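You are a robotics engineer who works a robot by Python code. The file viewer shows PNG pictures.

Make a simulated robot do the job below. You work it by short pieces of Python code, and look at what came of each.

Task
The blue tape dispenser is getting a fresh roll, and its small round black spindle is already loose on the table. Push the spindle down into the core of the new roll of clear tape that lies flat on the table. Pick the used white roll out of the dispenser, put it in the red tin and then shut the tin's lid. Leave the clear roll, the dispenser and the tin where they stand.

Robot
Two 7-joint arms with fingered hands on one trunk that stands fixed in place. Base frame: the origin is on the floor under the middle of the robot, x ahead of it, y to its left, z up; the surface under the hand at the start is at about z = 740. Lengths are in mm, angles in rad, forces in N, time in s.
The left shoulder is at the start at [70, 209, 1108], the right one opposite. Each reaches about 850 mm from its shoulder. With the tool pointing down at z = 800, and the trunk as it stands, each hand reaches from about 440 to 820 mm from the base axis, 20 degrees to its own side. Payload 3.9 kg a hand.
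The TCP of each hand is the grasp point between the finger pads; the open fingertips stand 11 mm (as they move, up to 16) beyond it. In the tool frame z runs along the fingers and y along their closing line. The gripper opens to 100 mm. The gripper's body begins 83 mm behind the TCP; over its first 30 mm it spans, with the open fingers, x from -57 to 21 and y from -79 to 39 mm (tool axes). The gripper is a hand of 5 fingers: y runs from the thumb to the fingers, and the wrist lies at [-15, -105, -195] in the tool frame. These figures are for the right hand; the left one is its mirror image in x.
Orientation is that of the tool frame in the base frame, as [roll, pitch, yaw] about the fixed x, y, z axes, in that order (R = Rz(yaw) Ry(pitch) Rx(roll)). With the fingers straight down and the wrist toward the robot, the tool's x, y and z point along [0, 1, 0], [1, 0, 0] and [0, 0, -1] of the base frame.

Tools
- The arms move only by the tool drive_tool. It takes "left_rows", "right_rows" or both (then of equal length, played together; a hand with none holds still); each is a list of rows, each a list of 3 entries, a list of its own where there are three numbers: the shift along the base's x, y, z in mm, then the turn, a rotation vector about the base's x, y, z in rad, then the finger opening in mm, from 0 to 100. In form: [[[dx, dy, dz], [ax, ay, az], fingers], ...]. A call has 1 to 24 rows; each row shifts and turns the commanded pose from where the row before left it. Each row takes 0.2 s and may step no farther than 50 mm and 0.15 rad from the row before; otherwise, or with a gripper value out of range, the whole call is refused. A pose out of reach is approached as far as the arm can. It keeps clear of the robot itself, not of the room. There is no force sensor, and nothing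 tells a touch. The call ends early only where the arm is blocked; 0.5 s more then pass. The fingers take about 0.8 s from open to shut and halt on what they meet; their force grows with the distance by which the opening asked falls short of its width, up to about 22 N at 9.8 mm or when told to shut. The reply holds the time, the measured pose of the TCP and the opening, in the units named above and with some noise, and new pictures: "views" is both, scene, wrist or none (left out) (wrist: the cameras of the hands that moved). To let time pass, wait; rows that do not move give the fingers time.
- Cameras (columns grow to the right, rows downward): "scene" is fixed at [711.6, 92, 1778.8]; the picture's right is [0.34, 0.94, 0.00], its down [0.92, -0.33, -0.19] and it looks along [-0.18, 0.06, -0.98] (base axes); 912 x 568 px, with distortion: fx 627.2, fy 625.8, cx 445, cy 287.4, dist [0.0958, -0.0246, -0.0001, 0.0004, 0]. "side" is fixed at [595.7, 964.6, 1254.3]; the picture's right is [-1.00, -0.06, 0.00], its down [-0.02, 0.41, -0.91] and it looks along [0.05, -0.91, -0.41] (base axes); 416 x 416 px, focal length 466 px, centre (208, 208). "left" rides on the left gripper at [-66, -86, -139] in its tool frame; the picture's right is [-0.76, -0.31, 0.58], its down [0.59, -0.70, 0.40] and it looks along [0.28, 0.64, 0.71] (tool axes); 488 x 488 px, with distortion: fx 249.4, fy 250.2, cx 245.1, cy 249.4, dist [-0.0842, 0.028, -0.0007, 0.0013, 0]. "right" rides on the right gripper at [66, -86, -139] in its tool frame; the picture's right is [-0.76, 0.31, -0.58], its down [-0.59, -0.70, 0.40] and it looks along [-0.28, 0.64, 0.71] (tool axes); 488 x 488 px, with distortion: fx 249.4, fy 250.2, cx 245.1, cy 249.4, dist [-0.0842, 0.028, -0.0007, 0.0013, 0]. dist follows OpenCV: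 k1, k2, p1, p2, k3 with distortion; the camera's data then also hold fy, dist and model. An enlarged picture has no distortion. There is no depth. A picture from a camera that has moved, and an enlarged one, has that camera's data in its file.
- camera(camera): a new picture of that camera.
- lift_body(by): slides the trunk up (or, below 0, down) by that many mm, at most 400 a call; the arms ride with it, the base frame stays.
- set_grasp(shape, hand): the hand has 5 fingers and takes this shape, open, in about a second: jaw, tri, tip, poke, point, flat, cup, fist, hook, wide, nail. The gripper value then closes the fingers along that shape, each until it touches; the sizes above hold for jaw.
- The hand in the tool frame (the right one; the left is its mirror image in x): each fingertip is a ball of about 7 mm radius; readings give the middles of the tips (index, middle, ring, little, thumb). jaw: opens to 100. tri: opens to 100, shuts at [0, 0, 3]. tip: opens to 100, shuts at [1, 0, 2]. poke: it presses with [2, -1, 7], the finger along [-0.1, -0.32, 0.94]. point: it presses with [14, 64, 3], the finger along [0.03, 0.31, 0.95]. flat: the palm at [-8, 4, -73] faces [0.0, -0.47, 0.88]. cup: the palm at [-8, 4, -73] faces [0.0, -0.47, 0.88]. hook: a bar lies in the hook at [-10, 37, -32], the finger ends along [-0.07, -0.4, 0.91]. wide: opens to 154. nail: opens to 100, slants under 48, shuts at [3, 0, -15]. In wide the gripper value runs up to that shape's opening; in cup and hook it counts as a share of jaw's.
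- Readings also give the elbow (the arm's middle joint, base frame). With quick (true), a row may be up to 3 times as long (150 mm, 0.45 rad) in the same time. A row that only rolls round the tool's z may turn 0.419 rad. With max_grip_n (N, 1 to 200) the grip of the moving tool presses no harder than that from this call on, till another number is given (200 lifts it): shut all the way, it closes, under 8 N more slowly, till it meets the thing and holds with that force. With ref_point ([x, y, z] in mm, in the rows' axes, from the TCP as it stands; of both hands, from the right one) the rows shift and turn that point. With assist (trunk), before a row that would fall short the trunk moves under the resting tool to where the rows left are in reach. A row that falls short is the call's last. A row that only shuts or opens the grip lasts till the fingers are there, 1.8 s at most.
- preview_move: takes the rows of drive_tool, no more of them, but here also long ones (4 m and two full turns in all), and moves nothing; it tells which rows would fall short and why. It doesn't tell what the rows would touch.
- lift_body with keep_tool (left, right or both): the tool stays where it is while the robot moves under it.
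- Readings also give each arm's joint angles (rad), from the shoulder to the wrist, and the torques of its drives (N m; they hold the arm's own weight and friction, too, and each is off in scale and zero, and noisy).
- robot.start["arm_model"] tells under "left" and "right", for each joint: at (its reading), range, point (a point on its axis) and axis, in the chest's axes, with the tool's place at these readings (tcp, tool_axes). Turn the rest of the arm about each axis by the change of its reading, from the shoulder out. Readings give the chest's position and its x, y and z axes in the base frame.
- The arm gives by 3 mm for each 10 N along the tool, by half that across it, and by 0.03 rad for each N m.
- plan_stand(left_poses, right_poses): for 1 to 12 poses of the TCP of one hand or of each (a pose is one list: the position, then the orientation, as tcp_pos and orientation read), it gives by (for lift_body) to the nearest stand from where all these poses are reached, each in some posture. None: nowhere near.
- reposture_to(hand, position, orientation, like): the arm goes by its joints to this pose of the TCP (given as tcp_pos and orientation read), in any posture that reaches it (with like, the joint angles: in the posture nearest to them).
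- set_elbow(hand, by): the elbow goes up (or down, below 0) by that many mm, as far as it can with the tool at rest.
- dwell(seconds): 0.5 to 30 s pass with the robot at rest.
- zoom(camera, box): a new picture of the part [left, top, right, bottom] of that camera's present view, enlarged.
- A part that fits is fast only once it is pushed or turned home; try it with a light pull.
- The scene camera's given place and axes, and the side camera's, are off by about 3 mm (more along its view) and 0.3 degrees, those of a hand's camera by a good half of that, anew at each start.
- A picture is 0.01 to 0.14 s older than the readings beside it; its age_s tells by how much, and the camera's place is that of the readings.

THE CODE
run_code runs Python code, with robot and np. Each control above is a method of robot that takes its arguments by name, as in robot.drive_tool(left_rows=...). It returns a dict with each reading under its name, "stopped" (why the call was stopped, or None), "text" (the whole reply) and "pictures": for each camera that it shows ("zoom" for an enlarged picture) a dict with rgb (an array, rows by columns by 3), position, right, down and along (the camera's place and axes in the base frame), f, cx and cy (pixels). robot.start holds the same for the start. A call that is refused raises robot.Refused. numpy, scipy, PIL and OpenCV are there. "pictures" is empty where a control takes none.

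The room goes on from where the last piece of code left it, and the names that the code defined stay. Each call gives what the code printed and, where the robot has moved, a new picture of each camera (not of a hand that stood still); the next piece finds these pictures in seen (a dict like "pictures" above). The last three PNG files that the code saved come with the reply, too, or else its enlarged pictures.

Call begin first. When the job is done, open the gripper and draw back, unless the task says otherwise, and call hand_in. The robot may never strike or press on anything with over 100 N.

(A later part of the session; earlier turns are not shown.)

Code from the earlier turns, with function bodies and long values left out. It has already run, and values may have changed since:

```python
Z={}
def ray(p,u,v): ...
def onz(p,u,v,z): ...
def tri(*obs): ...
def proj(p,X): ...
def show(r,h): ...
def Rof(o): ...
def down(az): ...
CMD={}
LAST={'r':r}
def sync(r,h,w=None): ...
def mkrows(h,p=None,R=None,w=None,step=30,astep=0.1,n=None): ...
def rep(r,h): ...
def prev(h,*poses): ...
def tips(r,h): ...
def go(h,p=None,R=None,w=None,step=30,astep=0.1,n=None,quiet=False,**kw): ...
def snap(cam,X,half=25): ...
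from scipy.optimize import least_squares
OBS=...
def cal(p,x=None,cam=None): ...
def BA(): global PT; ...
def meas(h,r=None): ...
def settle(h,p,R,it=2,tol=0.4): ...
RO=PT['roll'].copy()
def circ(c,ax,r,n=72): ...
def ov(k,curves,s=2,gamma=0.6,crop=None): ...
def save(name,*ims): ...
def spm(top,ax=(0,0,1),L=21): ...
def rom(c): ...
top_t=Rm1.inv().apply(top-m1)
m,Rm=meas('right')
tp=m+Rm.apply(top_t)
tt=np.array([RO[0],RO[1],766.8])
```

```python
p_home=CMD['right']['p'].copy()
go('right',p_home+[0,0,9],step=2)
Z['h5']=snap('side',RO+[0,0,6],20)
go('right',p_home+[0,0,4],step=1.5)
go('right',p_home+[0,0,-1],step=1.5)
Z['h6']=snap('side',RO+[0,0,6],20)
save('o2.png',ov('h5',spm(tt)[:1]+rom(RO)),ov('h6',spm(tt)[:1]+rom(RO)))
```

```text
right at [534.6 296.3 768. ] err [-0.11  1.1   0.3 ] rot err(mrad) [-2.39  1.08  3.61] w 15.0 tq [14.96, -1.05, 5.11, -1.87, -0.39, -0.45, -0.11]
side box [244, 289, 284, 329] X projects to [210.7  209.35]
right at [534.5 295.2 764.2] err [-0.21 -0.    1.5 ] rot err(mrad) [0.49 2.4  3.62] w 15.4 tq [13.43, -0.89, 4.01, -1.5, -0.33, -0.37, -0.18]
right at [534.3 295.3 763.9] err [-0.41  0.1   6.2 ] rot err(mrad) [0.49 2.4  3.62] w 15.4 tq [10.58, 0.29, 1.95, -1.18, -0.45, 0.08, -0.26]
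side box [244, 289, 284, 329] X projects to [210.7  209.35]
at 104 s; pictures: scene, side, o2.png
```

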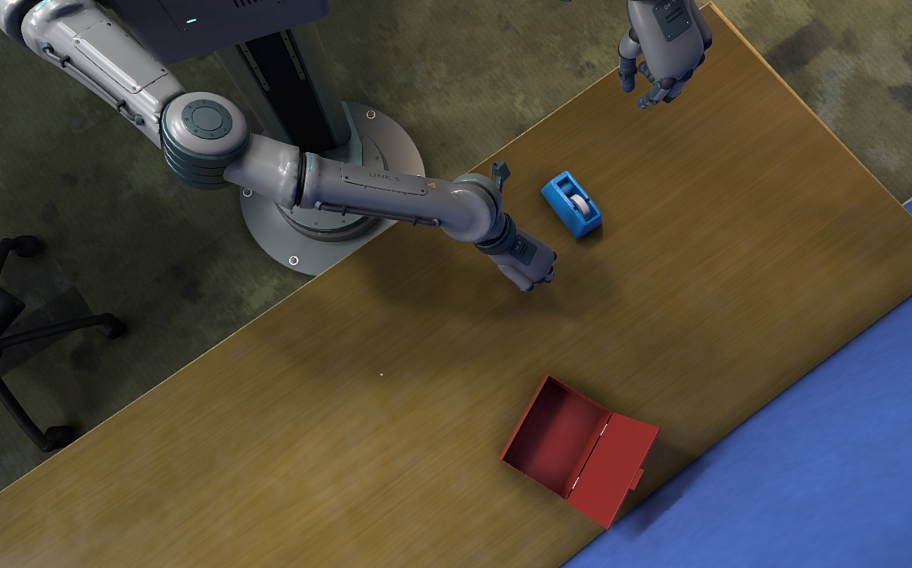

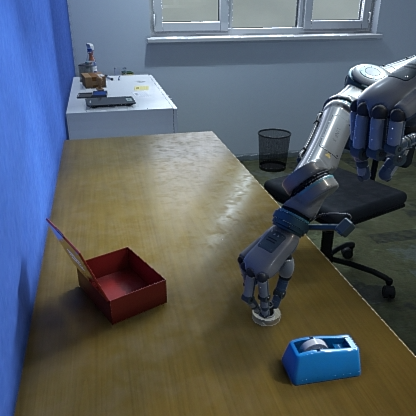

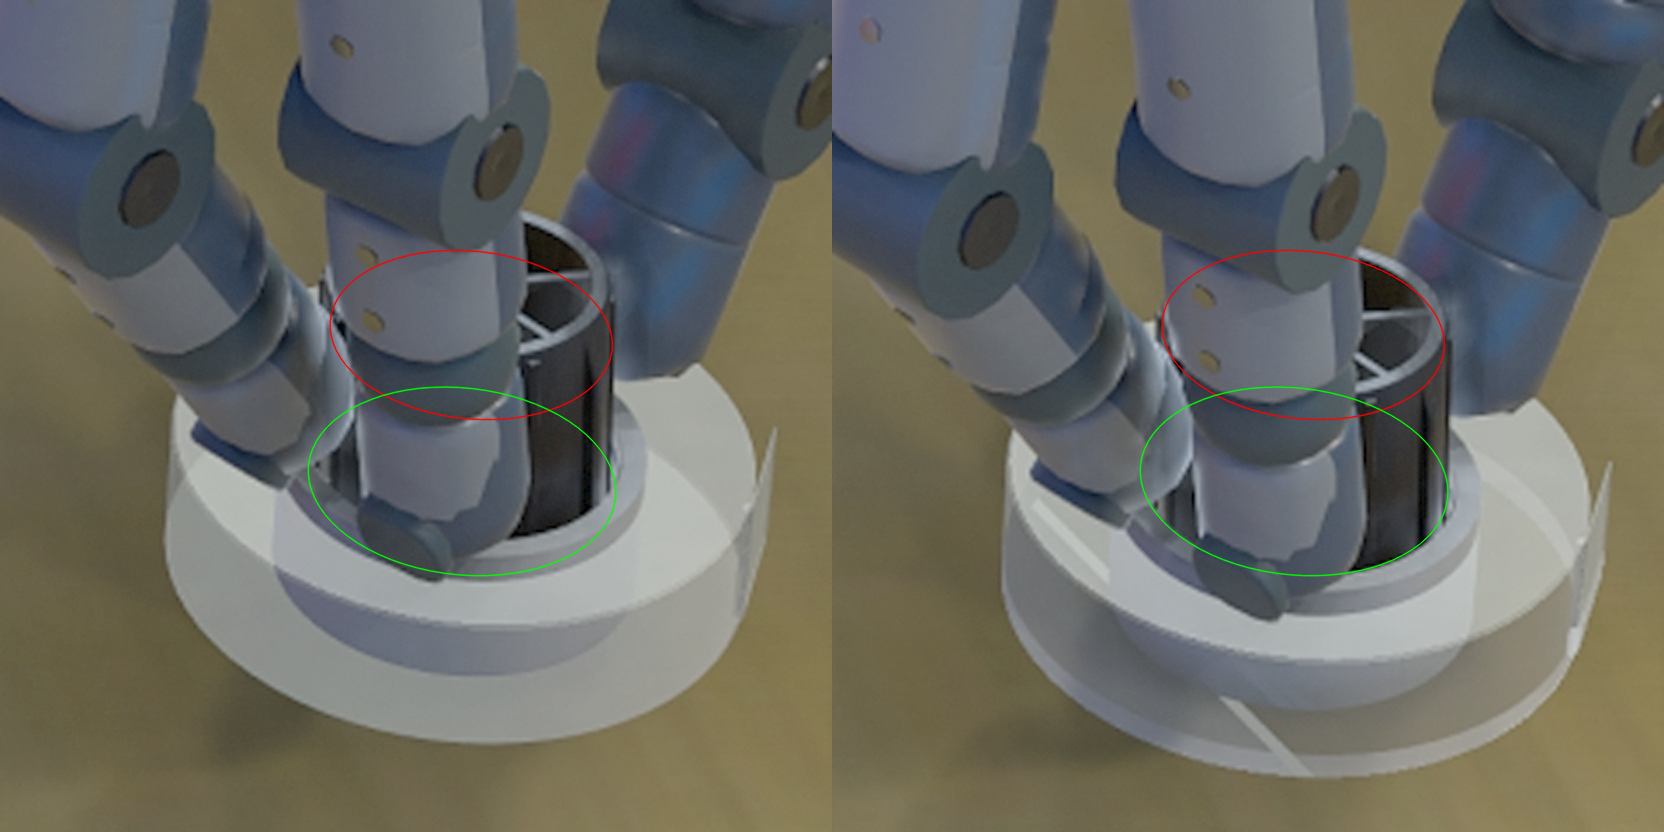

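```python
go('right',p_home+[0,0,4.5],step=2)
go('right',w=32,n=2)
go('right',w=50,n=2)
go('right',CMD['right']['p']+[0,0,30],step=10)
go('right',CMD['right']['p']+[0,0,90],step=25)
go('right',[560,-150,950],down(0.2))
Z['k1']=snap('scene',RO+[0,0,6],30)
Z['k2']=snap('side',RO+[0,0,6],20)
save('o2.png',ov('k1',spm(tt)[:1]+rom(RO),s=1),ov('k2',spm(tt)[:1]+rom(RO)))
```

```text
right at [534.5 295.5 764.2] err [-0.21  0.3   1.  ] rot err(mrad) [-1.05  2.58  2.62] w 15.1 tq [14.58, -0.38, 4.23, -0.94, -0.4, -0.44, -0.07]
right at [534.5 296.1 762.9] err [-0.21  0.9  -0.3 ] rot err(mrad) [-1.05  2.58  2.62] w 33.5 tq [15.43, -0.99, 4.97, -1.56, -0.43, -0.52, -0.08]
right at [534.5 296.1 762.9] err [-0.21  0.9  -0.3 ] rot err(mrad) [-1.05  2.58  2.62] w 50.4 tq [15.15, -0.85, 4.86, -1.51, -0.43, -0.52, -0.09]
right at [534.5 294.6 792.9] err [-0.21 -0.6  -0.3 ] rot err(mrad) [-1.05  2.58  2.62] w 50.4 tq [15.12, -0.75, 5.66, -1.7, -0.35, -0.46, -0.13]
right at [535.9 295.2 882.6] err [ 1.19 -0.   -0.6 ] rot err(mrad) [-1.05  2.58  2.62] w 50.4 tq [15.22, 1.86, 5.83, -2.35, -0.46, -0.53, -0.12]
right at [ 559.7 -150.   948.8] err [-0.3  0.  -1.2] rot err(mrad) [6.98 0.82 3.2 ] w 50.4 tq [13.57, -2.37, 7.31, -1.7, -0.7, -0.42, -0.1]
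scene box [493, 237, 553, 297] X projects to [457.63 289.32]
side box [244, 289, 284, 329] X projects to [210.7  209.35]
at 116 s; pictures: scene, right, side, o2.png
```

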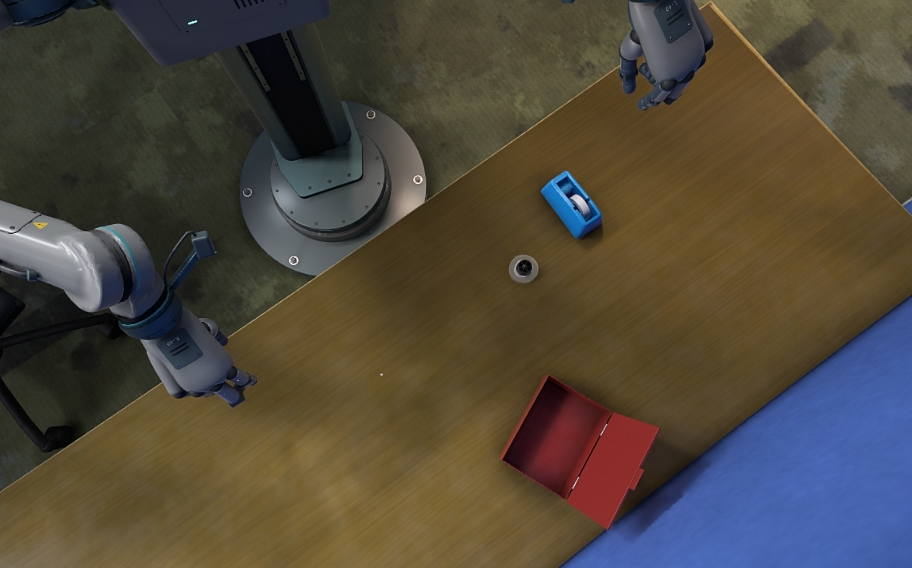

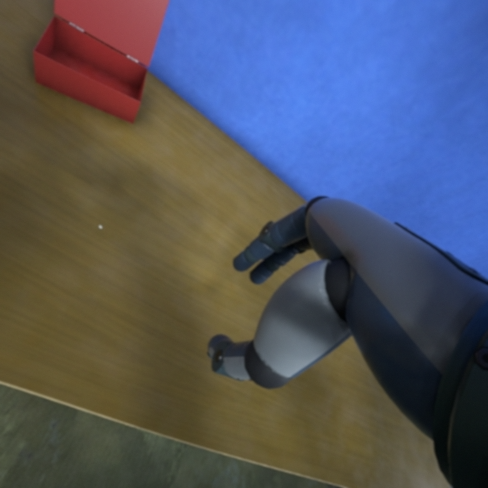

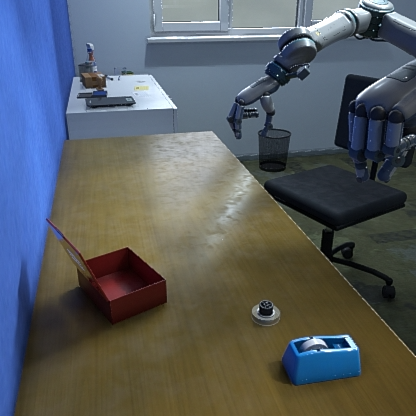

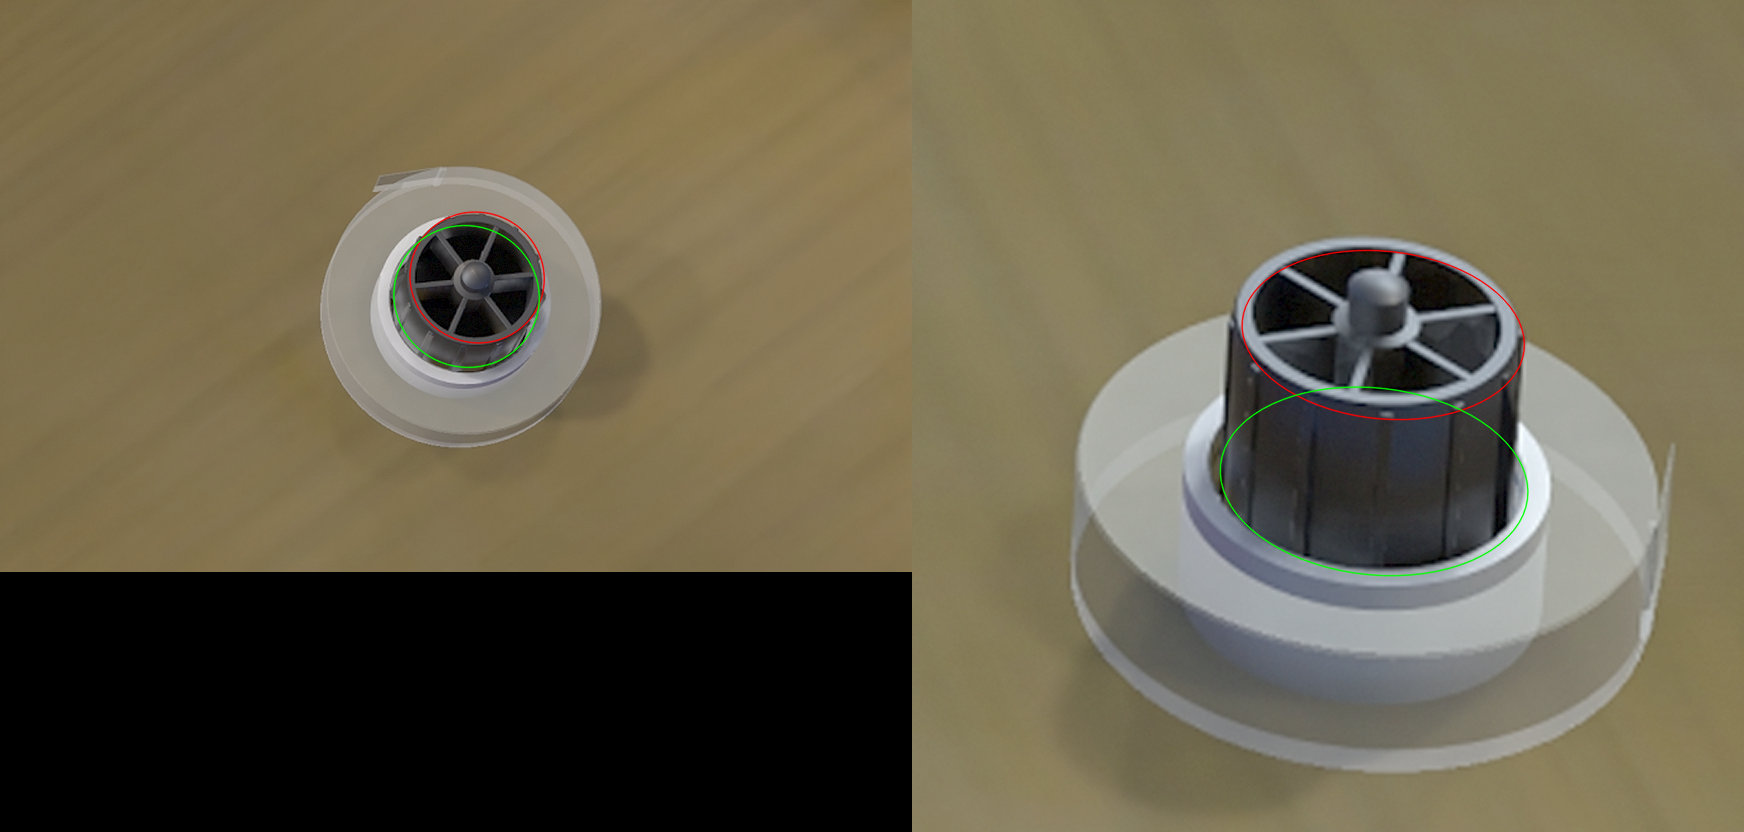

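```python
print('spindle top now',tri((cal(Z['k1']),475,279),(cal(Z['k2']),232.5,161.5)),'before',tri((cal(Z['sp']),442,273),(cal(Z['s_sp']),198,156)))
mid=(PT['A']+PT['B'])/2;fr=(PT['C']+PT['D'])/2
AZ=np.arctan2(*(mid-fr)[[1,0]]);ud=np.array([np.cos(AZ),np.sin(AZ),0]);vd=np.array([-ud[1],ud[0],0]);print(AZ,mid,fr)
sync(LAST['r'],'left',70)
WR=mid-ud*28;WR[2]=770
go('left',[WR[0],WR[1],900],down(AZ),70)
go('left',[WR[0],WR[1],840],down(AZ),70,step=20)
Z['w1']=snap('left',WR,55)
print(LAST['r']['text'])
# camera over the centre line
go('left',np.array([WR[0],WR[1],840])+vd*66+ud*70,down(AZ),70,step=20)
Z['w2']=snap('left',WR,70)
Z['w3']=snap('side',WR,25)
```

```text
spindle top now (array([536.99, 292.73, 767.45]), array([0.04, 0.04])) before (array([684.23, -93.64, 766.79]), array([0.12, 0.12]))
0.25151254156047126 [501.32 421.   785.67] [421.47 400.48 781.95]
left at [475.5 413.1 899.1] err [ 1.29 -0.93 -0.9 ] rot err(mrad) [ 7.21 -3.92  1.67] w 70.5 tq [11.76, -6.04, -1.79, -5.39, 0.15, -0.33, -0.14]
left at [476.3 414.  840.5] err [ 2.09 -0.03  0.5 ] rot err(mrad) [ 4.77 -2.48 -0.32] w 70.5 tq [12.23, -4.58, -2.68, -4.87, 0.19, -0.46, -0.14]
left box [238, 267, 348, 377] X projects to [243.09 240.04]
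clock: 120.8
left_tcp_pos: [476.3, 414.0, 840.5]
left_orientation: [3.138, -0.004, 1.822]
left_width: 70.5
left_shape: tip
left_fingertips: [[-0.3, 42.1, 3.1], [9.3, -12.6, -31.8], [23.4, -17.1, -40.6], [33.1, -15.1, -49.1], [-0.2, -42.6, 3.1]]
left_joint angles: [2.482, 0.091, -0.569, 2.105, 2.283, -0.518, -2.108]
left_joint torques: [12.23, -4.58, -2.68, -4.87, 0.19, -0.46, -0.14]
left_elbow: [264.2, 252.0, 1318.4]
right_tcp_pos: [561.2, -150.4, 948.1]
right_orientation: [-3.141, -0.003, 1.774]
right_width: 50.4
right_shape: tri
right_fingertips: [[8.9, 32.4, 4.0], [-9.0, 32.5, 3.7], [-23.1, -16.3, -40.5], [-33.5, -15.6, -48.0], [0.5, -33.1, 3.2]]
right_joint angles: [2.155, 0.965, 1.012, 1.991, 1.042, 1.089, -2.517]
right_joint torques: [12.98, -2.45, 7.56, -2.07, -0.56, -0.52, -0.09]
right_elbow: [234.0, -433.1, 1196.6]
left joints allow a turn about the tool's z of: [4.538, -6.109]
trunk travel left (down, up): [-750.0, 90.0]
chest position: [0.0, -0.2, 1108.6]
chest axes: [[1.0, 0.0, -0.0004], [0.0, 1.0, -0.0002], [0.0004, 0.0002, 1.0]]
left at [526.6 494.6 840.6] err [ 1.02 -0.77  0.6 ] rot err(mrad) [ 1.07 -0.15 -0.31] w 70.5 tq [13.73, -6.66, -1.6, -5.69, 0.15, -0.09, -0.11]
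left box [349, 290, 488, 430] X projects to [246.14 242.27]
side box [285, 328, 335, 378] X projects to [215.2  211.02]
at 122 s; pictures: scene, left, side, 163_zoom.png, 166_zoom.png, 168_zoom.png
```

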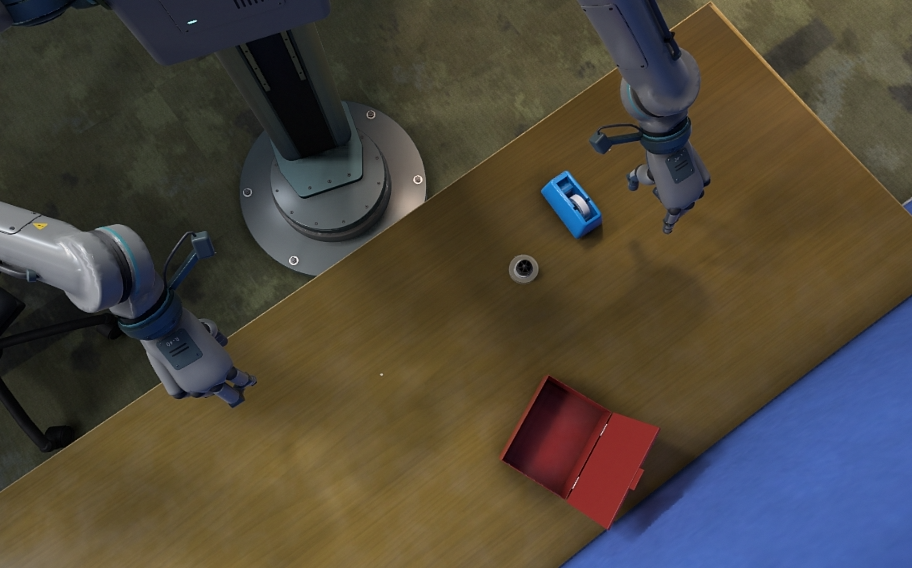

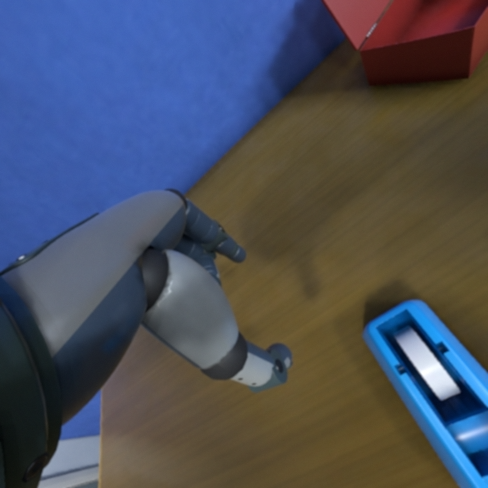

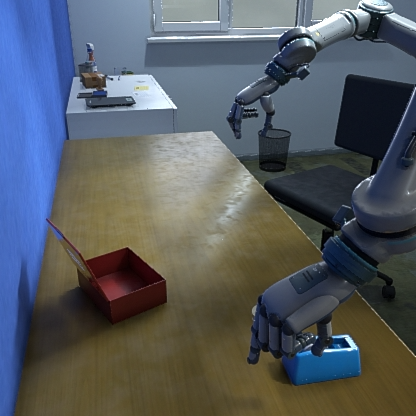

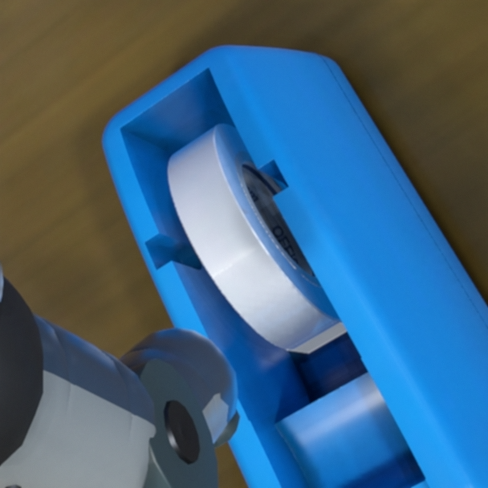

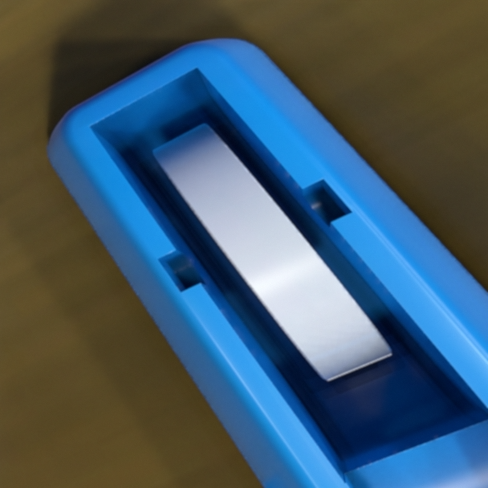

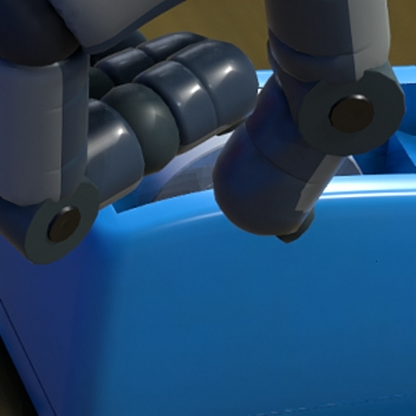

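```python
OBS['A']+=[('w1',209,68),('w2',198,68)];OBS['B']+=[('w1',121,128),('w2',91,125)]
OBS['n1']=[('w2',322,179),('w1',273,160),('rd',259,293)]
OBS['n2']=[('w2',352,212),('w1',288,186),('rd',232,313)]
OBS['n3']=[('w2',158,259),('w1',145,243),('rd',116,180)]
OBS['n4']=[('w2',181,292),('w1',157,269),('rd',84,197)]
BA()
mid=(PT['A']+PT['B'])/2
E={('w1',-1):[(222,165),(240,205),(270,252),(305,295)],('w1',1):[(168,165),(174,205),(200,262),(235,310),(275,345)],
('rd',1):[(35,335),(55,290),(100,245),(160,212),(215,194)],('rd',-1):[(110,335),(150,298),(210,260),(270,237)],
('disp',-1):[(485,264),(515,297),(533,335)],('disp',1):[(525,248),(555,290),(571,335)],
('s_disp',-1):[(122,170),(145,149),(175,140),(205,145)],('s_disp',1):[(160,172),(190,162),(220,169)],
('w2',1):[(154,152),(200,225),(250,287),(290,338)],('w2',-1):[(208,125),(260,188),(312,250),(360,310)]}
def wax(x): return np.array([-np.sin(x[4])*np.cos(x[5]),np.cos(x[4])*np.cos(x[5]),np.sin(x[5])])
def resw(x):
    out=[];ax=wax(x)
    for (k,s),pts in E.items():
        q=cal(Z[k]);uv=proj(q,circ(x[:3]+s*ax*x[6]/2,ax,x[3],1500));sc=np.linalg.norm(x[:3]-q['position'])/q['f']
        for p in pts:
            i=np.argmin(np.linalg.norm(uv-p,axis=1));t=uv[(i+1)%1499]-uv[i-1 if i else 1498];t/=np.linalg.norm(t)
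            d=p-uv[i];out.append((d[0]*t[1]-d[1]*t[0])*sc)
    return np.array(out)
s=least_squares(resw,[476,414,766,24,AZ,0,12],diff_step=1e-4,x_scale=[1,1,1,1,.05,.05,1],loss='soft_l1',f_scale=0.4);W=s.x;print(W,np.round(W[4:6],3),resw(W))
def loc(X): X=np.array(X,float);d=X-mid;return np.array([d@ud,d@vd,X[2]])
for n in ['A','B','C','D','n1','n2','n3','n4']: print(n,loc(PT[n]))
print('roll',loc(W[:3]))
def wm(W):
    ax=wax(W);return [(circ(W[:3]+ax*W[6]/2,ax,W[3]),(255,0,0)),(circ(W[:3]-ax*W[6]/2,ax,W[3]),(0,255,0))]
save('o1.png',ov('w1',wm(W)),ov('w2',wm(W)));save('o2.png',ov('rd',wm(W)),ov('s_disp',wm(W)))
```

```text
roll [536.46 293.17 751.01] [('ra', [-0.7, -0.3]), ('rb', [0.2, -0.0]), ('rc', [0.4, -0.1]), ('re', [0.2, 0.2]), ('roll', [-0.2, -0.0]), ('s_roll', [0.0, -0.0])]
spf [684.32 -93.95 765.5 ] [('a', [0.7, -0.7]), ('b', [0.2, 0.1]), ('c', [-0.8, 0.4]), ('sp', [0.0, 0.1]), ('s_sp', [0.1, 0.1])]
A [504.18 409.69 784.73] [('disp', [0.4, 0.2]), ('s_disp', [-0.2, 0.0]), ('l_disp', [0.5, 0.0]), ('rd', [-0.1, -0.2]), ('rd2', [0.2, -0.1]), ('w1', [-0.1, 0.5]), ('w2', [0.2, -0.1])]
B [498.15 432.75 784.9 ] [('disp', [0.2, -0.1]), ('s_disp', [0.0, 0.1]), ('l_disp', [0.3, -0.2]), ('rd', [0.2, -0.2]), ('rd2', [0.1, 0.2]), ('w1', [-0.3, 0.4]), ('w2', [0.1, 0.1])]
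C [423.85 389.33 780.85] [('disp', [-0.2, -0.2]), ('s_disp', [-0.4, -0.0]), ('l_disp', [-0.3, 0.0]), ('rd2', [-0.2, 0.1])]
D [418.3  411.32 781.28] [('disp', [-0.2, -0.0]), ('s_disp', [0.3, -0.1]), ('l_disp', [-0.3, -0.2]), ('rd2', [-0.0, 0.2])]
t1 [716.31 259.65 788.61] [('tin', [0.1, 0.2]), ('s_tin', [0.3, -0.0])]
t2 [810.59 145.39 788.28] [('tin', [0.1, 0.1]), ('s_tin', [0.1, 0.0])]
t3 [800.68 329.52 788.7 ] [('tin', [0.1, 0.2]), ('s_tin', [0.2, 0.0])]
l1 [831.06 356.9  894.55] [('tin', [0.1, 0.1]), ('s_tin', [0.1, 0.0])]
l2 [928.04 240.63 895.25] [('tin', [-0.3, -0.4]), ('s_tin', [-0.5, -0.1])]
n1 [480.21 399.67 787.27] [('w2', [0.1, -0.2]), ('w1', [-0.2, 0.4]), ('rd', [0.1, 0.1])]
n2 [474.45 397.92 787.1 ] [('w2', [0.1, -0.4]), ('w1', [-0.1, 0.5]), ('rd', [-0.0, -0.0])]
n3 [472.16 430.01 787.09] [('w2', [0.1, -0.4]), ('w1', [-0.2, 0.2]), ('rd', [-0.1, 0.1])]
n4 [466.46 428.38 786.93] [('w2', [0.2, -0.6]), ('w1', [-0.2, 0.4]), ('rd', [-0.2, 0.1])]
scene [-1.87  0.86 -1.55  0.29 -0.61 -1.97]
side [-2.3   0.19  0.3  -0.74 -1.78 -1.45]
left [-1.44  1.61  0.19 -3.81 -2.63 -8.65]
right [ 0.11 -0.88  1.93  1.82  1.17 -3.57]
sd [0.42 0.38 1.51 0.53 0.44 1.86]
[473.28 412.75 769.28  21.84   0.26  -0.02  12.3 ] [ 0.26 -0.02] [-0.3  -0.4  -0.59 -0.47  0.27 -0.17 -0.13 -0.35 -0.39  0.09  0.    0.5  -0.23  0.15  1.6   0.88 -0.06 -0.19 -0.17  0.3  -0.07 -0.41 -0.64 -0.18  0.52 -0.15
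 -0.01  0.04 -0.12 -0.56  0.09  0.15  0.96  0.24  0.2  -0.53  0.02  0.32 -0.05]
A [  0.05 -11.92 784.73]
B [ -0.05  11.92 784.9 ]
C [-82.82 -11.65 780.85]
D [-82.72  11.04 781.28]
n1 [-25.66 -15.66 787.27]
n2 [-31.67 -15.92 787.1 ]
n3 [-25.91  15.74 787.09]
n4 [-31.84  15.57 786.93]
roll [-29.12  -1.26 769.28]
at 122 s; pictures: o1.png, o2.png
```

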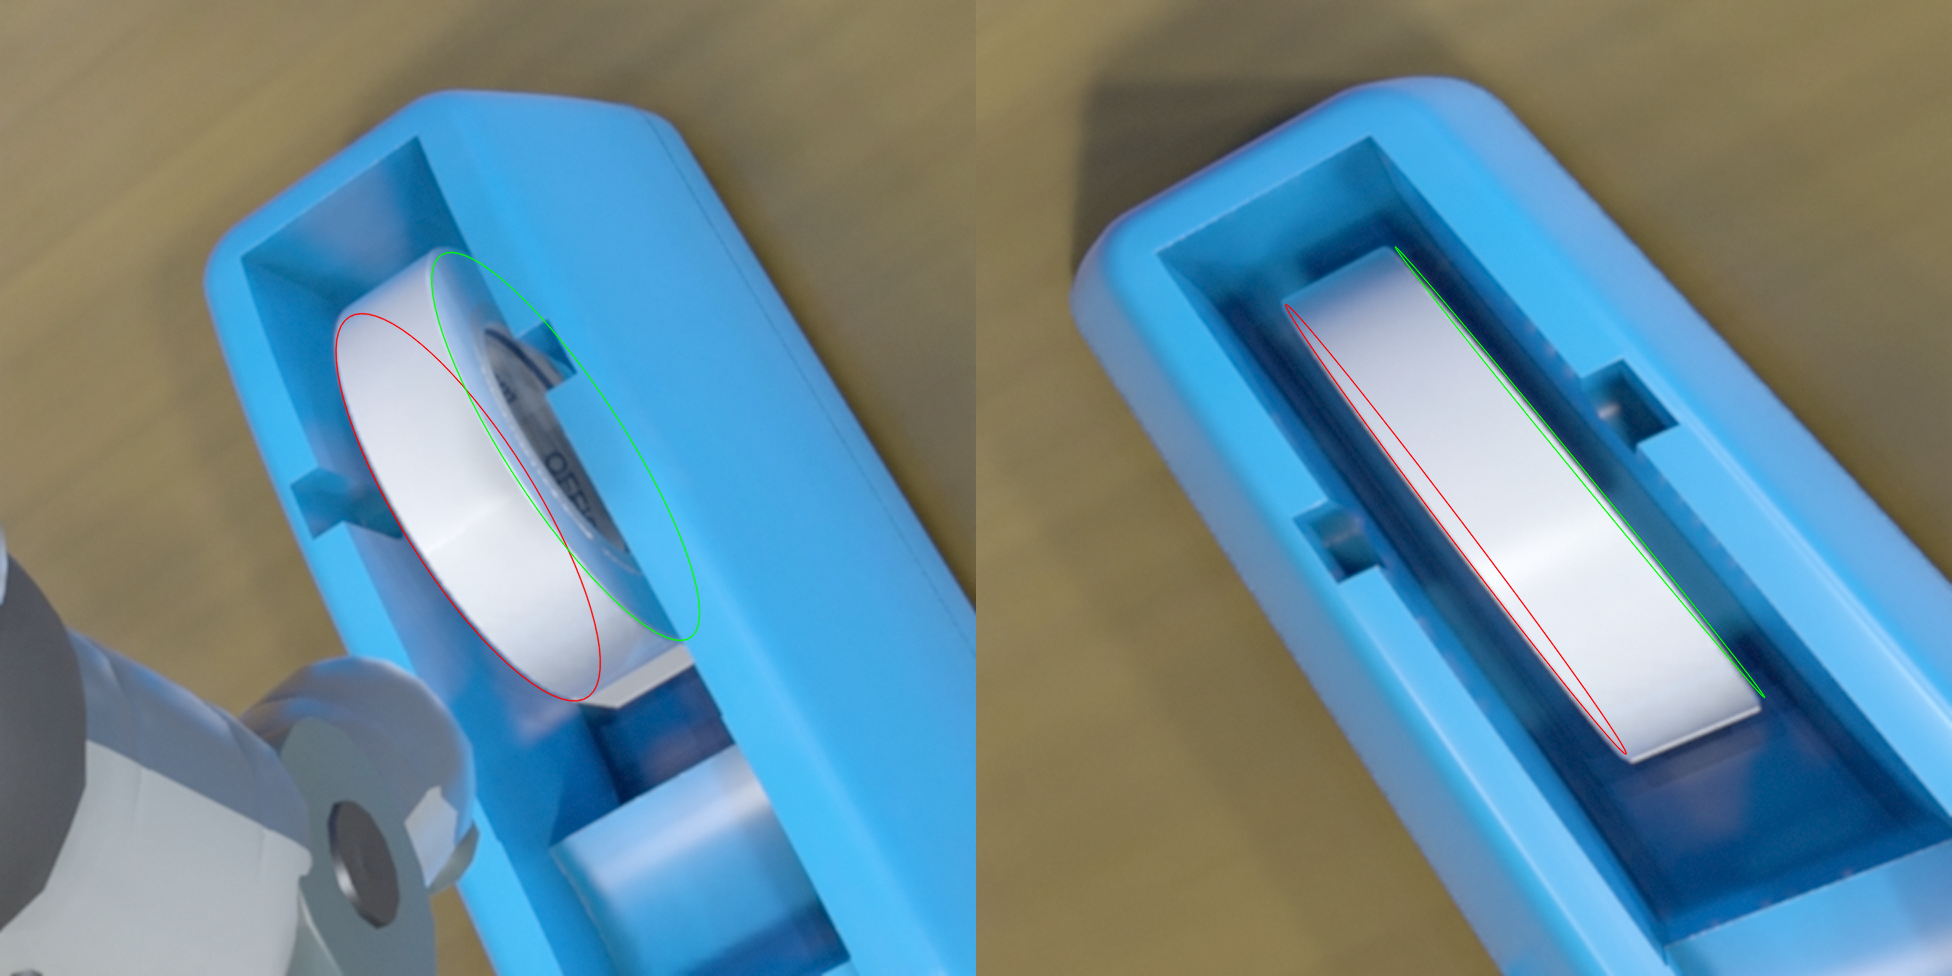

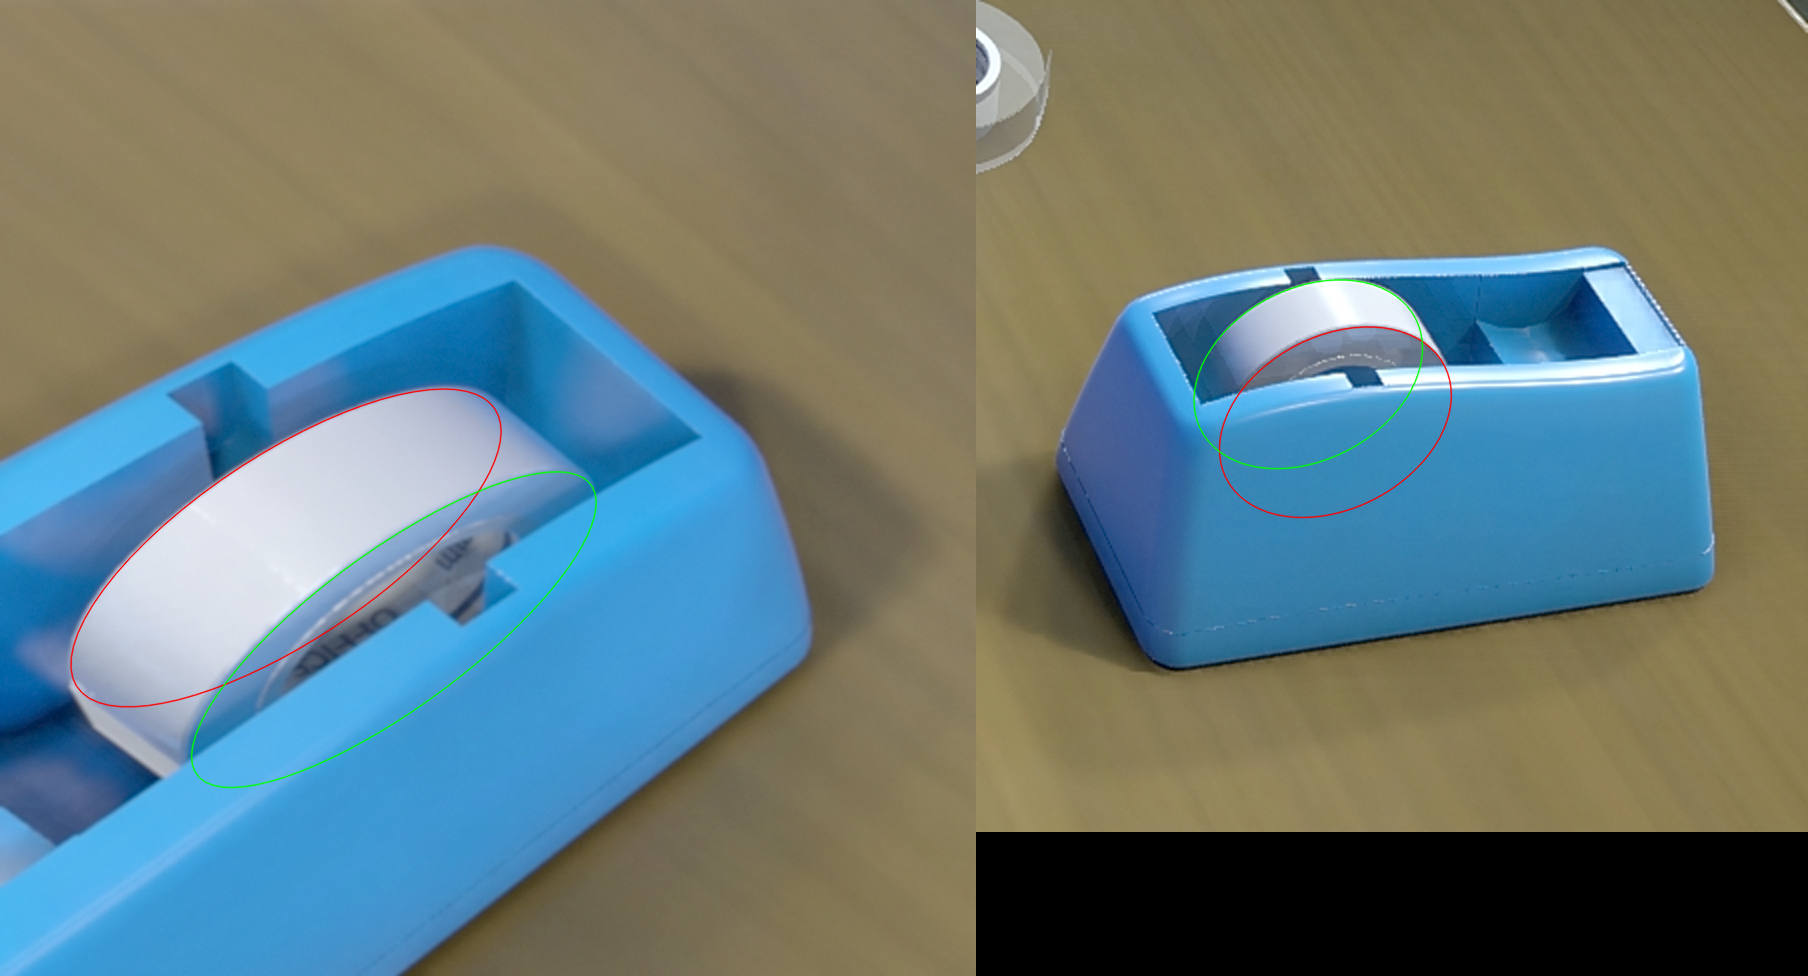

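```python
go('left',[600,420,900],down(AZ),70)
r=robot.set_grasp(shape='nail',hand='left');show(r,'left');CMD['left']['w']=100
ims=[]
for w in (48,34,24,12):
    r=go('left',w=w,n=2,quiet=True);show(r,'left')
    m,Rm=meas('left')
    Z['n%d'%w]=snap('side',m+[0,0,15],35);Z['m%d'%w]=snap('left',m+[0,0,5],50)
    T=tips(r,'left');cv=[(T[[i]],(255,0,0)) for i in (0,4)]+[(m[None],(0,255,0))]
    ims.append((ov('n%d'%w,cv,s=1),ov('m%d'%w,cv,s=1)))
save('o1.png',*[a for a,b in ims]);save('o2.png',*[b for a,b in ims])
```

```text
left at [601.1 418.4 900.1] err [ 1.1 -1.6  0.1] rot err(mrad) [ 5.99 -3.2  -0.32] w 70.5 tq [16.57, -4.77, -3.22, -6.16, 0.09, 0.12, -0.07]
left pos [600.8, 418.7, 899.9] ori [3.137, -0.003, 1.822] w 97.8 nail stopped None
  tips [[-0.2, 55.4, -0.2], [9.3, -12.6, -31.8], [23.4, -17.1, -40.6], [33.1, -15.1, -49.1], [0.0, -58.1, 3.8]]
left pos [600.8, 418.8, 899.9] ori [3.137, -0.003, 1.822] w 48.0 nail stopped None
  tips [[-0.8, 30.4, -13.4], [9.4, -12.3, -33.0], [23.4, -17.1, -40.6], [32.6, -16.0, -50.0], [-0.5, -30.6, -11.4]]
side box [192, 234, 262, 304] X projects to [211.24 209.36]
left box [199, 249, 299, 349] X projects to [246.97 242.25]
left pos [600.8, 418.8, 899.9] ori [3.137, -0.003, 1.822] w 34.7 nail stopped None
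  tips [[-1.9, 23.5, -14.0], [8.7, -11.9, -32.4], [23.4, -17.1, -40.6], [32.7, -14.8, -48.5], [-2.3, -25.5, -14.8]]
side box [192, 234, 262, 304] X projects to [211.24 209.36]
left box [199, 249, 299, 349] X projects to [246.84 241.58]
left pos [600.8, 418.8, 899.9] ori [3.137, -0.003, 1.822] w 25.1 nail stopped None
  tips [[-3.4, 19.0, -13.7], [8.7, -11.9, -32.4], [23.4, -17.1, -40.6], [32.7, -14.8, -48.5], [-3.3, -20.9, -14.9]]
side box [192, 234, 262, 304] X projects to [211.24 209.36]
left box [199, 249, 299, 349] X projects to [246.89 241.59]
left pos [600.8, 418.8, 899.9] ori [3.137, -0.003, 1.822] w 11.3 nail stopped None
  tips [[-4.2, 14.6, -14.0], [8.9, -11.3, -32.9], [23.4, -17.1, -40.6], [32.7, -14.8, -48.5], [-3.2, -14.2, -14.9]]
side box [192, 234, 262, 304] X projects to [211.24 209.36]
left box [199, 249, 299, 349] X projects to [246.93 241.58]
at 130 s; pictures: scene, left, side, o1.png, o2.png
```

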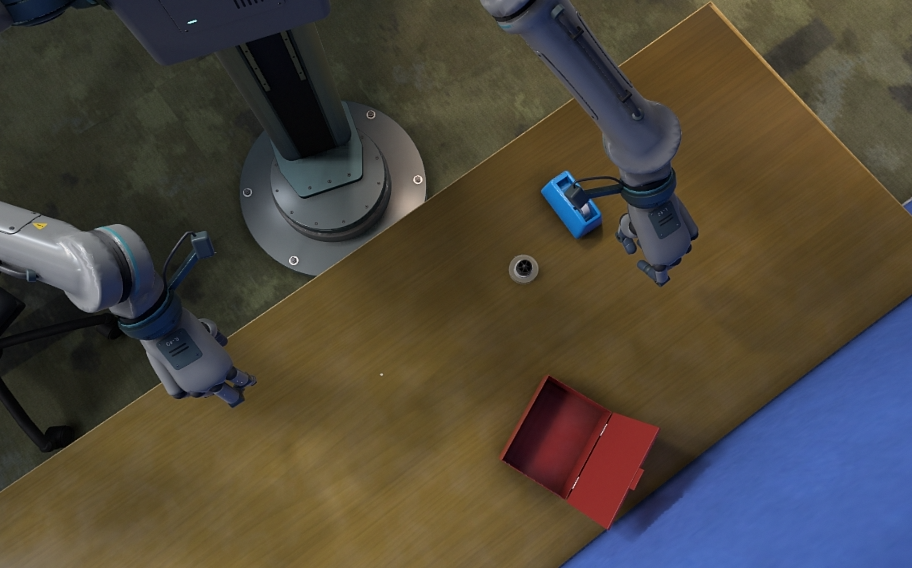

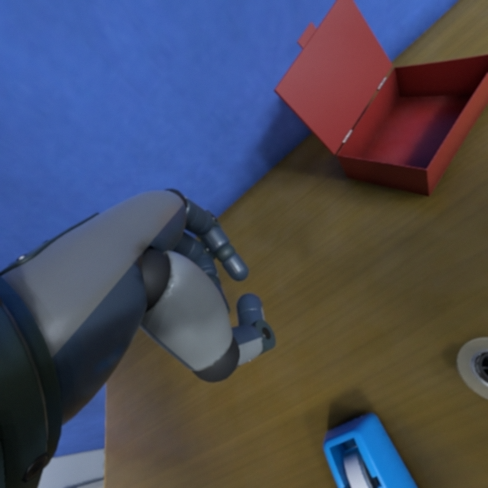

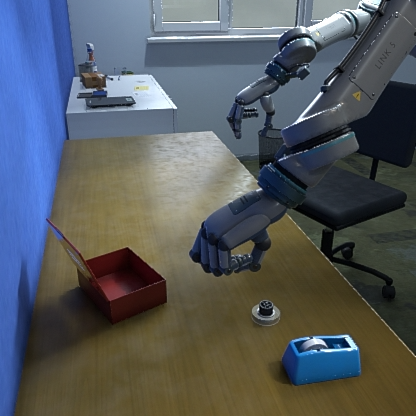

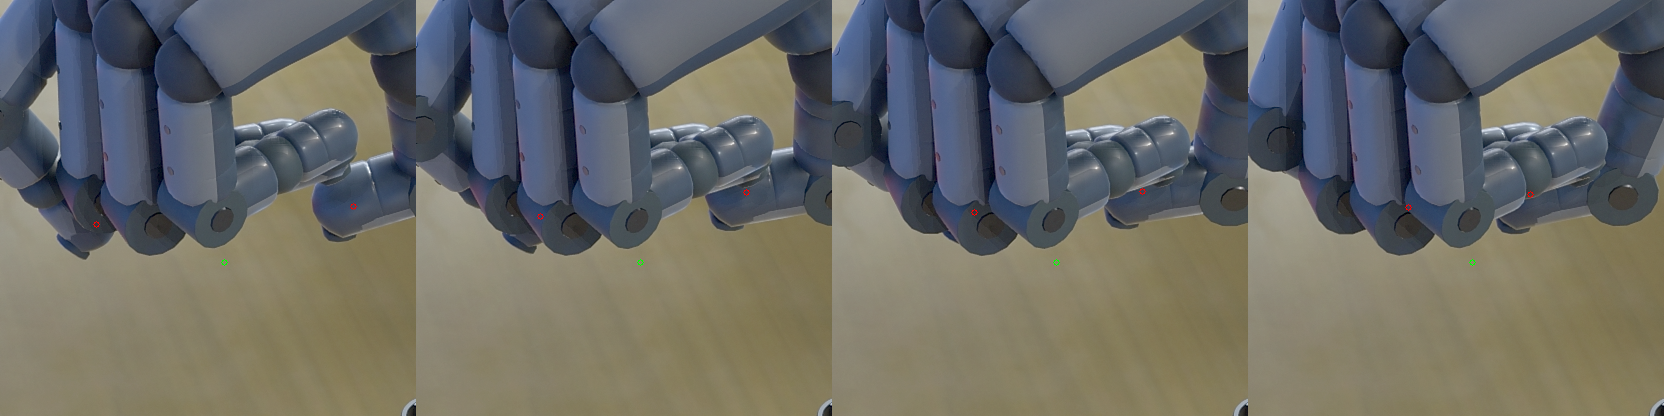

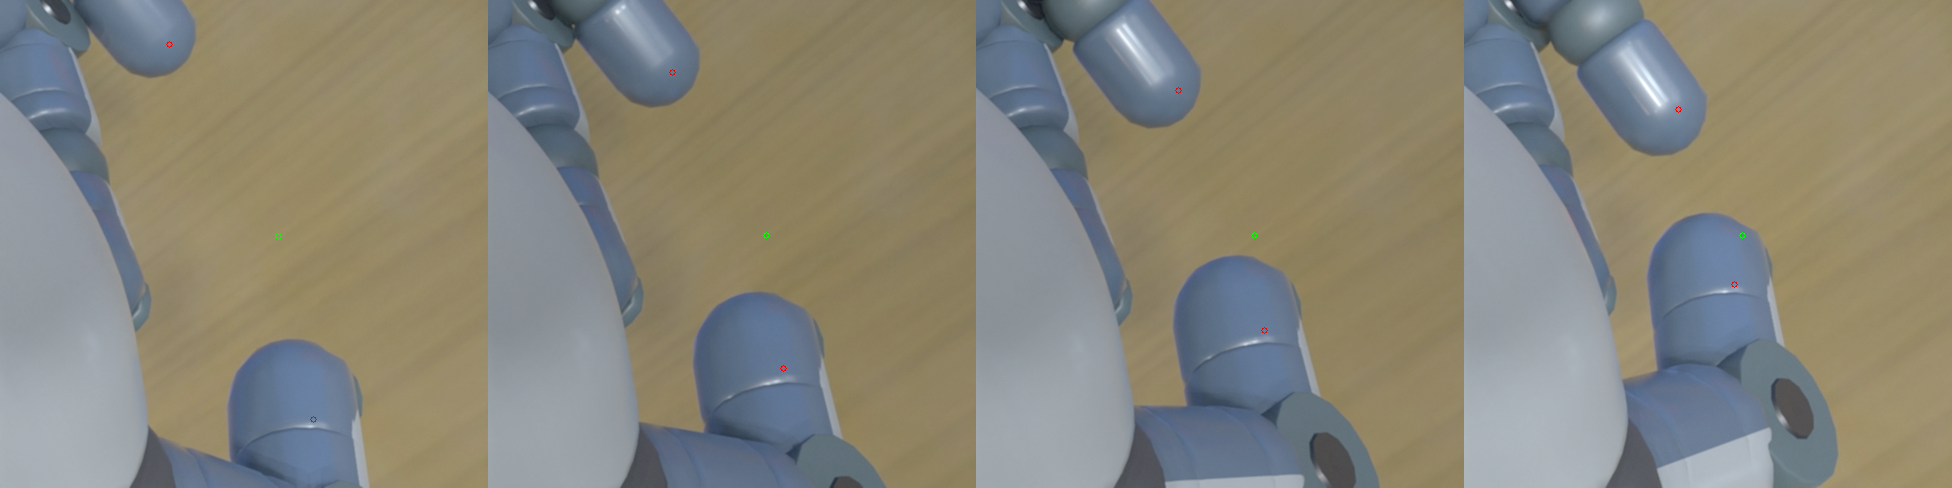

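```python
r=robot.set_grasp(shape='tip',hand='left');CMD['left']['w']=100
r=go('left',w=20,n=2);show(r,'left')
c=W[:3]
for a in (AZ+np.pi/2,AZ-np.pi/2):
    prev('left',([c[0],c[1],880],down(a)),([c[0],c[1],790],down(a)),([c[0],c[1],900],down(a)),([790,225,900],down(0.3)),([790,225,780],down(0.3)))
```

```text
left at [600.8 418.8 899.9] err [ 0.8 -1.2 -0.1] rot err(mrad) [ 4.05 -3.7  -0.32] w 17.9 tq [16.1, -4.41, -3.19, -6.46, 0.1, 0.19, -0.09]
left pos [600.8, 418.8, 899.9] ori [3.137, -0.003, 1.822] w 17.9 tip stopped None
  tips [[-0.4, 16.9, 3.3], [9.2, -12.0, -33.2], [22.7, -16.2, -41.8], [33.0, -15.4, -49.9], [0.2, -17.1, 2.9]]
every row is in reach
left fingertips at the last pose, as now bent (base frame): [[807.0, 230.0, 777.0], [777.0, 230.0, 813.0], [769.0, 242.0, 821.0], [766.0, 252.0, 829.0], [775.0, 220.0, 777.0]]
every row is in reach
left fingertips at the last pose, as now bent (base frame): [[807.0, 230.0, 777.0], [777.0, 230.0, 813.0], [769.0, 242.0, 821.0], [766.0, 252.0, 829.0], [775.0, 220.0, 777.0]]
at 134 s; pictures: scene, left, side
```

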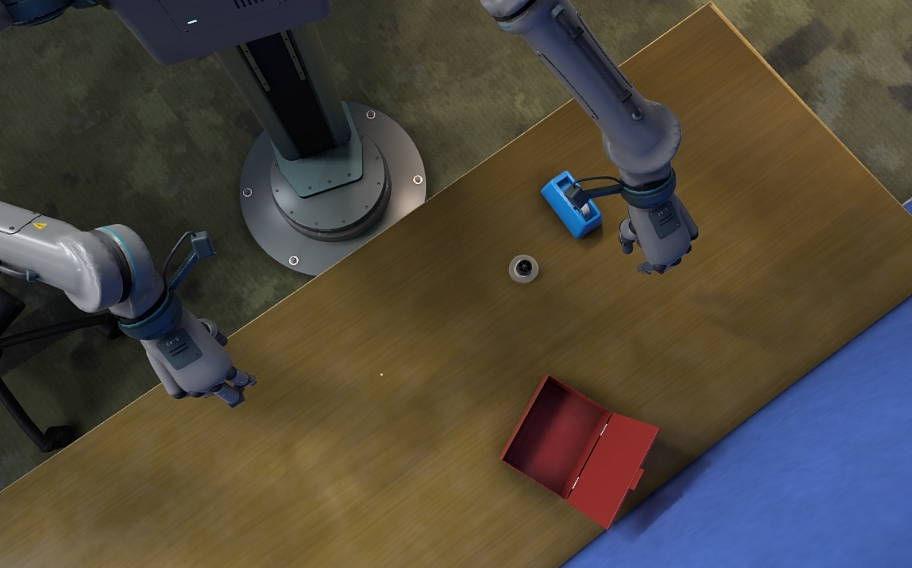

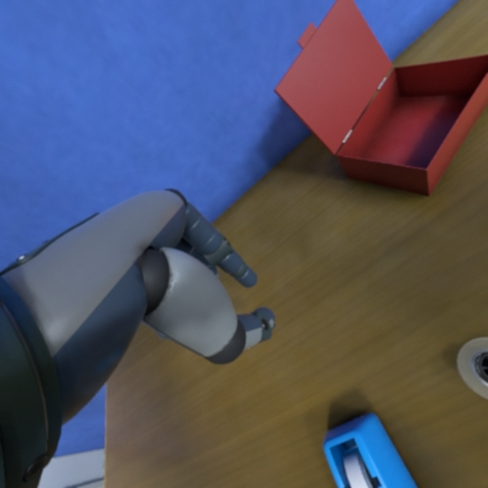

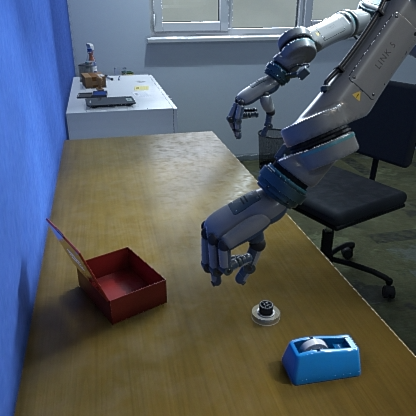

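```python
Rw=down(AZ+np.pi/2)
go('left',[c[0],c[1],880],Rw,step=20)
go('left',[c[0],c[1],815],Rw,step=15)
settle('left',[c[0],c[1],815],Rw)
print(LAST['r']['text'])
def look_w(name='o1.png'):
    r=LAST['r'];T=tips(r,'left');print('tips local',loc(T[0]),loc(T[4]),'w',r['left_width'])
    Z['x1']=snap('left',W[:3]+[0,0,22],45);Z['x2']=snap('side',W[:3]+[0,0,22],25)
    cv=[(T[[i]],(255,255,0)) for i in (0,4)]+wm(W)
    for k in ('x1','x2'):
        q=cal(Z[k]);cv_=cv+[(circ(T[i],T[i]-q['position'],7),(255,255,0)) for i in (0,4)]
        Z[k]['ov']=ov(k,cv_)
    save(name,Z['x1']['ov'],Z['x2']['ov'])
look_w()
```

```text
left at [474.7 413.4 882.3] err [1.42 0.65 2.3 ] rot err(mrad) [ 1.57 -3.73 -1.92] w 19.4 tq [14.27, -1.68, -3.82, -5.17, -0.6, -0.43, -0.08]
left at [473.8 410.8 816. ] err [ 0.52 -1.95  1.  ] rot err(mrad) [ 0.82 -0.82 -4.92] w 19.4 tq [15.01, -1.41, -4.54, -4.36, -0.54, -0.33, -0.1]
left settled [473.2 412.  814.4] off [-0.08 -0.75 -0.6 ] rot [-1.79  0.57 -2.92] cmd [471.84 412.45 813.1 ]
clock: 142.5
left_tcp_pos: [473.2, 412.0, 814.4]
left_orientation: [-3.14, -0.001, -2.893]
left_width: 19.4
left_shape: tip
left_fingertips: [[-0.1, 17.3, 3.6], [9.2, -12.0, -33.2], [22.7, -16.2, -41.8], [33.0, -15.4, -49.9], [-0.3, -18.2, 3.1]]
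left_joint angles: [2.224, -0.213, -0.431, 1.794, -0.122, -0.707, 2.128]
left_joint torques: [15.39, -2.15, -4.75, -4.31, -0.43, -0.43, -0.06]
left_elbow: [312.8, 160.8, 1257.4]
right_tcp_pos: [559.3, -148.6, 948.5]
right_orientation: [-3.141, -0.005, 1.773]
right_width: 50.4
right_shape: tri
right_fingertips: [[8.9, 32.4, 4.0], [-9.0, 32.5, 3.7], [-23.1, -16.3, -40.5], [-33.5, -15.6, -48.0], [0.5, -33.1, 3.2]]
right_joint angles: [2.154, 0.967, 1.011, 1.991, 1.04, 1.087, -2.515]
right_joint torques: [13.25, -2.22, 7.43, -1.85, -0.63, -0.47, -0.09]
right_elbow: [230.5, -432.7, 1198.5]
left joints allow a turn about the tool's z of: [4.189, -1.222]
trunk travel left (down, up): [-750.0, 90.0]
chest position: [0.2, 0.8, 1109.7]
chest axes: [[1.0, 0.0, 0.0001], [0.0, 1.0, -0.0002], [-0.0001, 0.0002, 1.0]]
tips local [-29.23  15.32 810.77] [-29.14 -20.17 811.33] w 19.4
left box [221, 260, 311, 350] X projects to [245.67 243.8 ]
side box [287, 316, 337, 366] X projects to [213.71 212.17]
at 142 s; pictures: scene, left, side, o1.png
```

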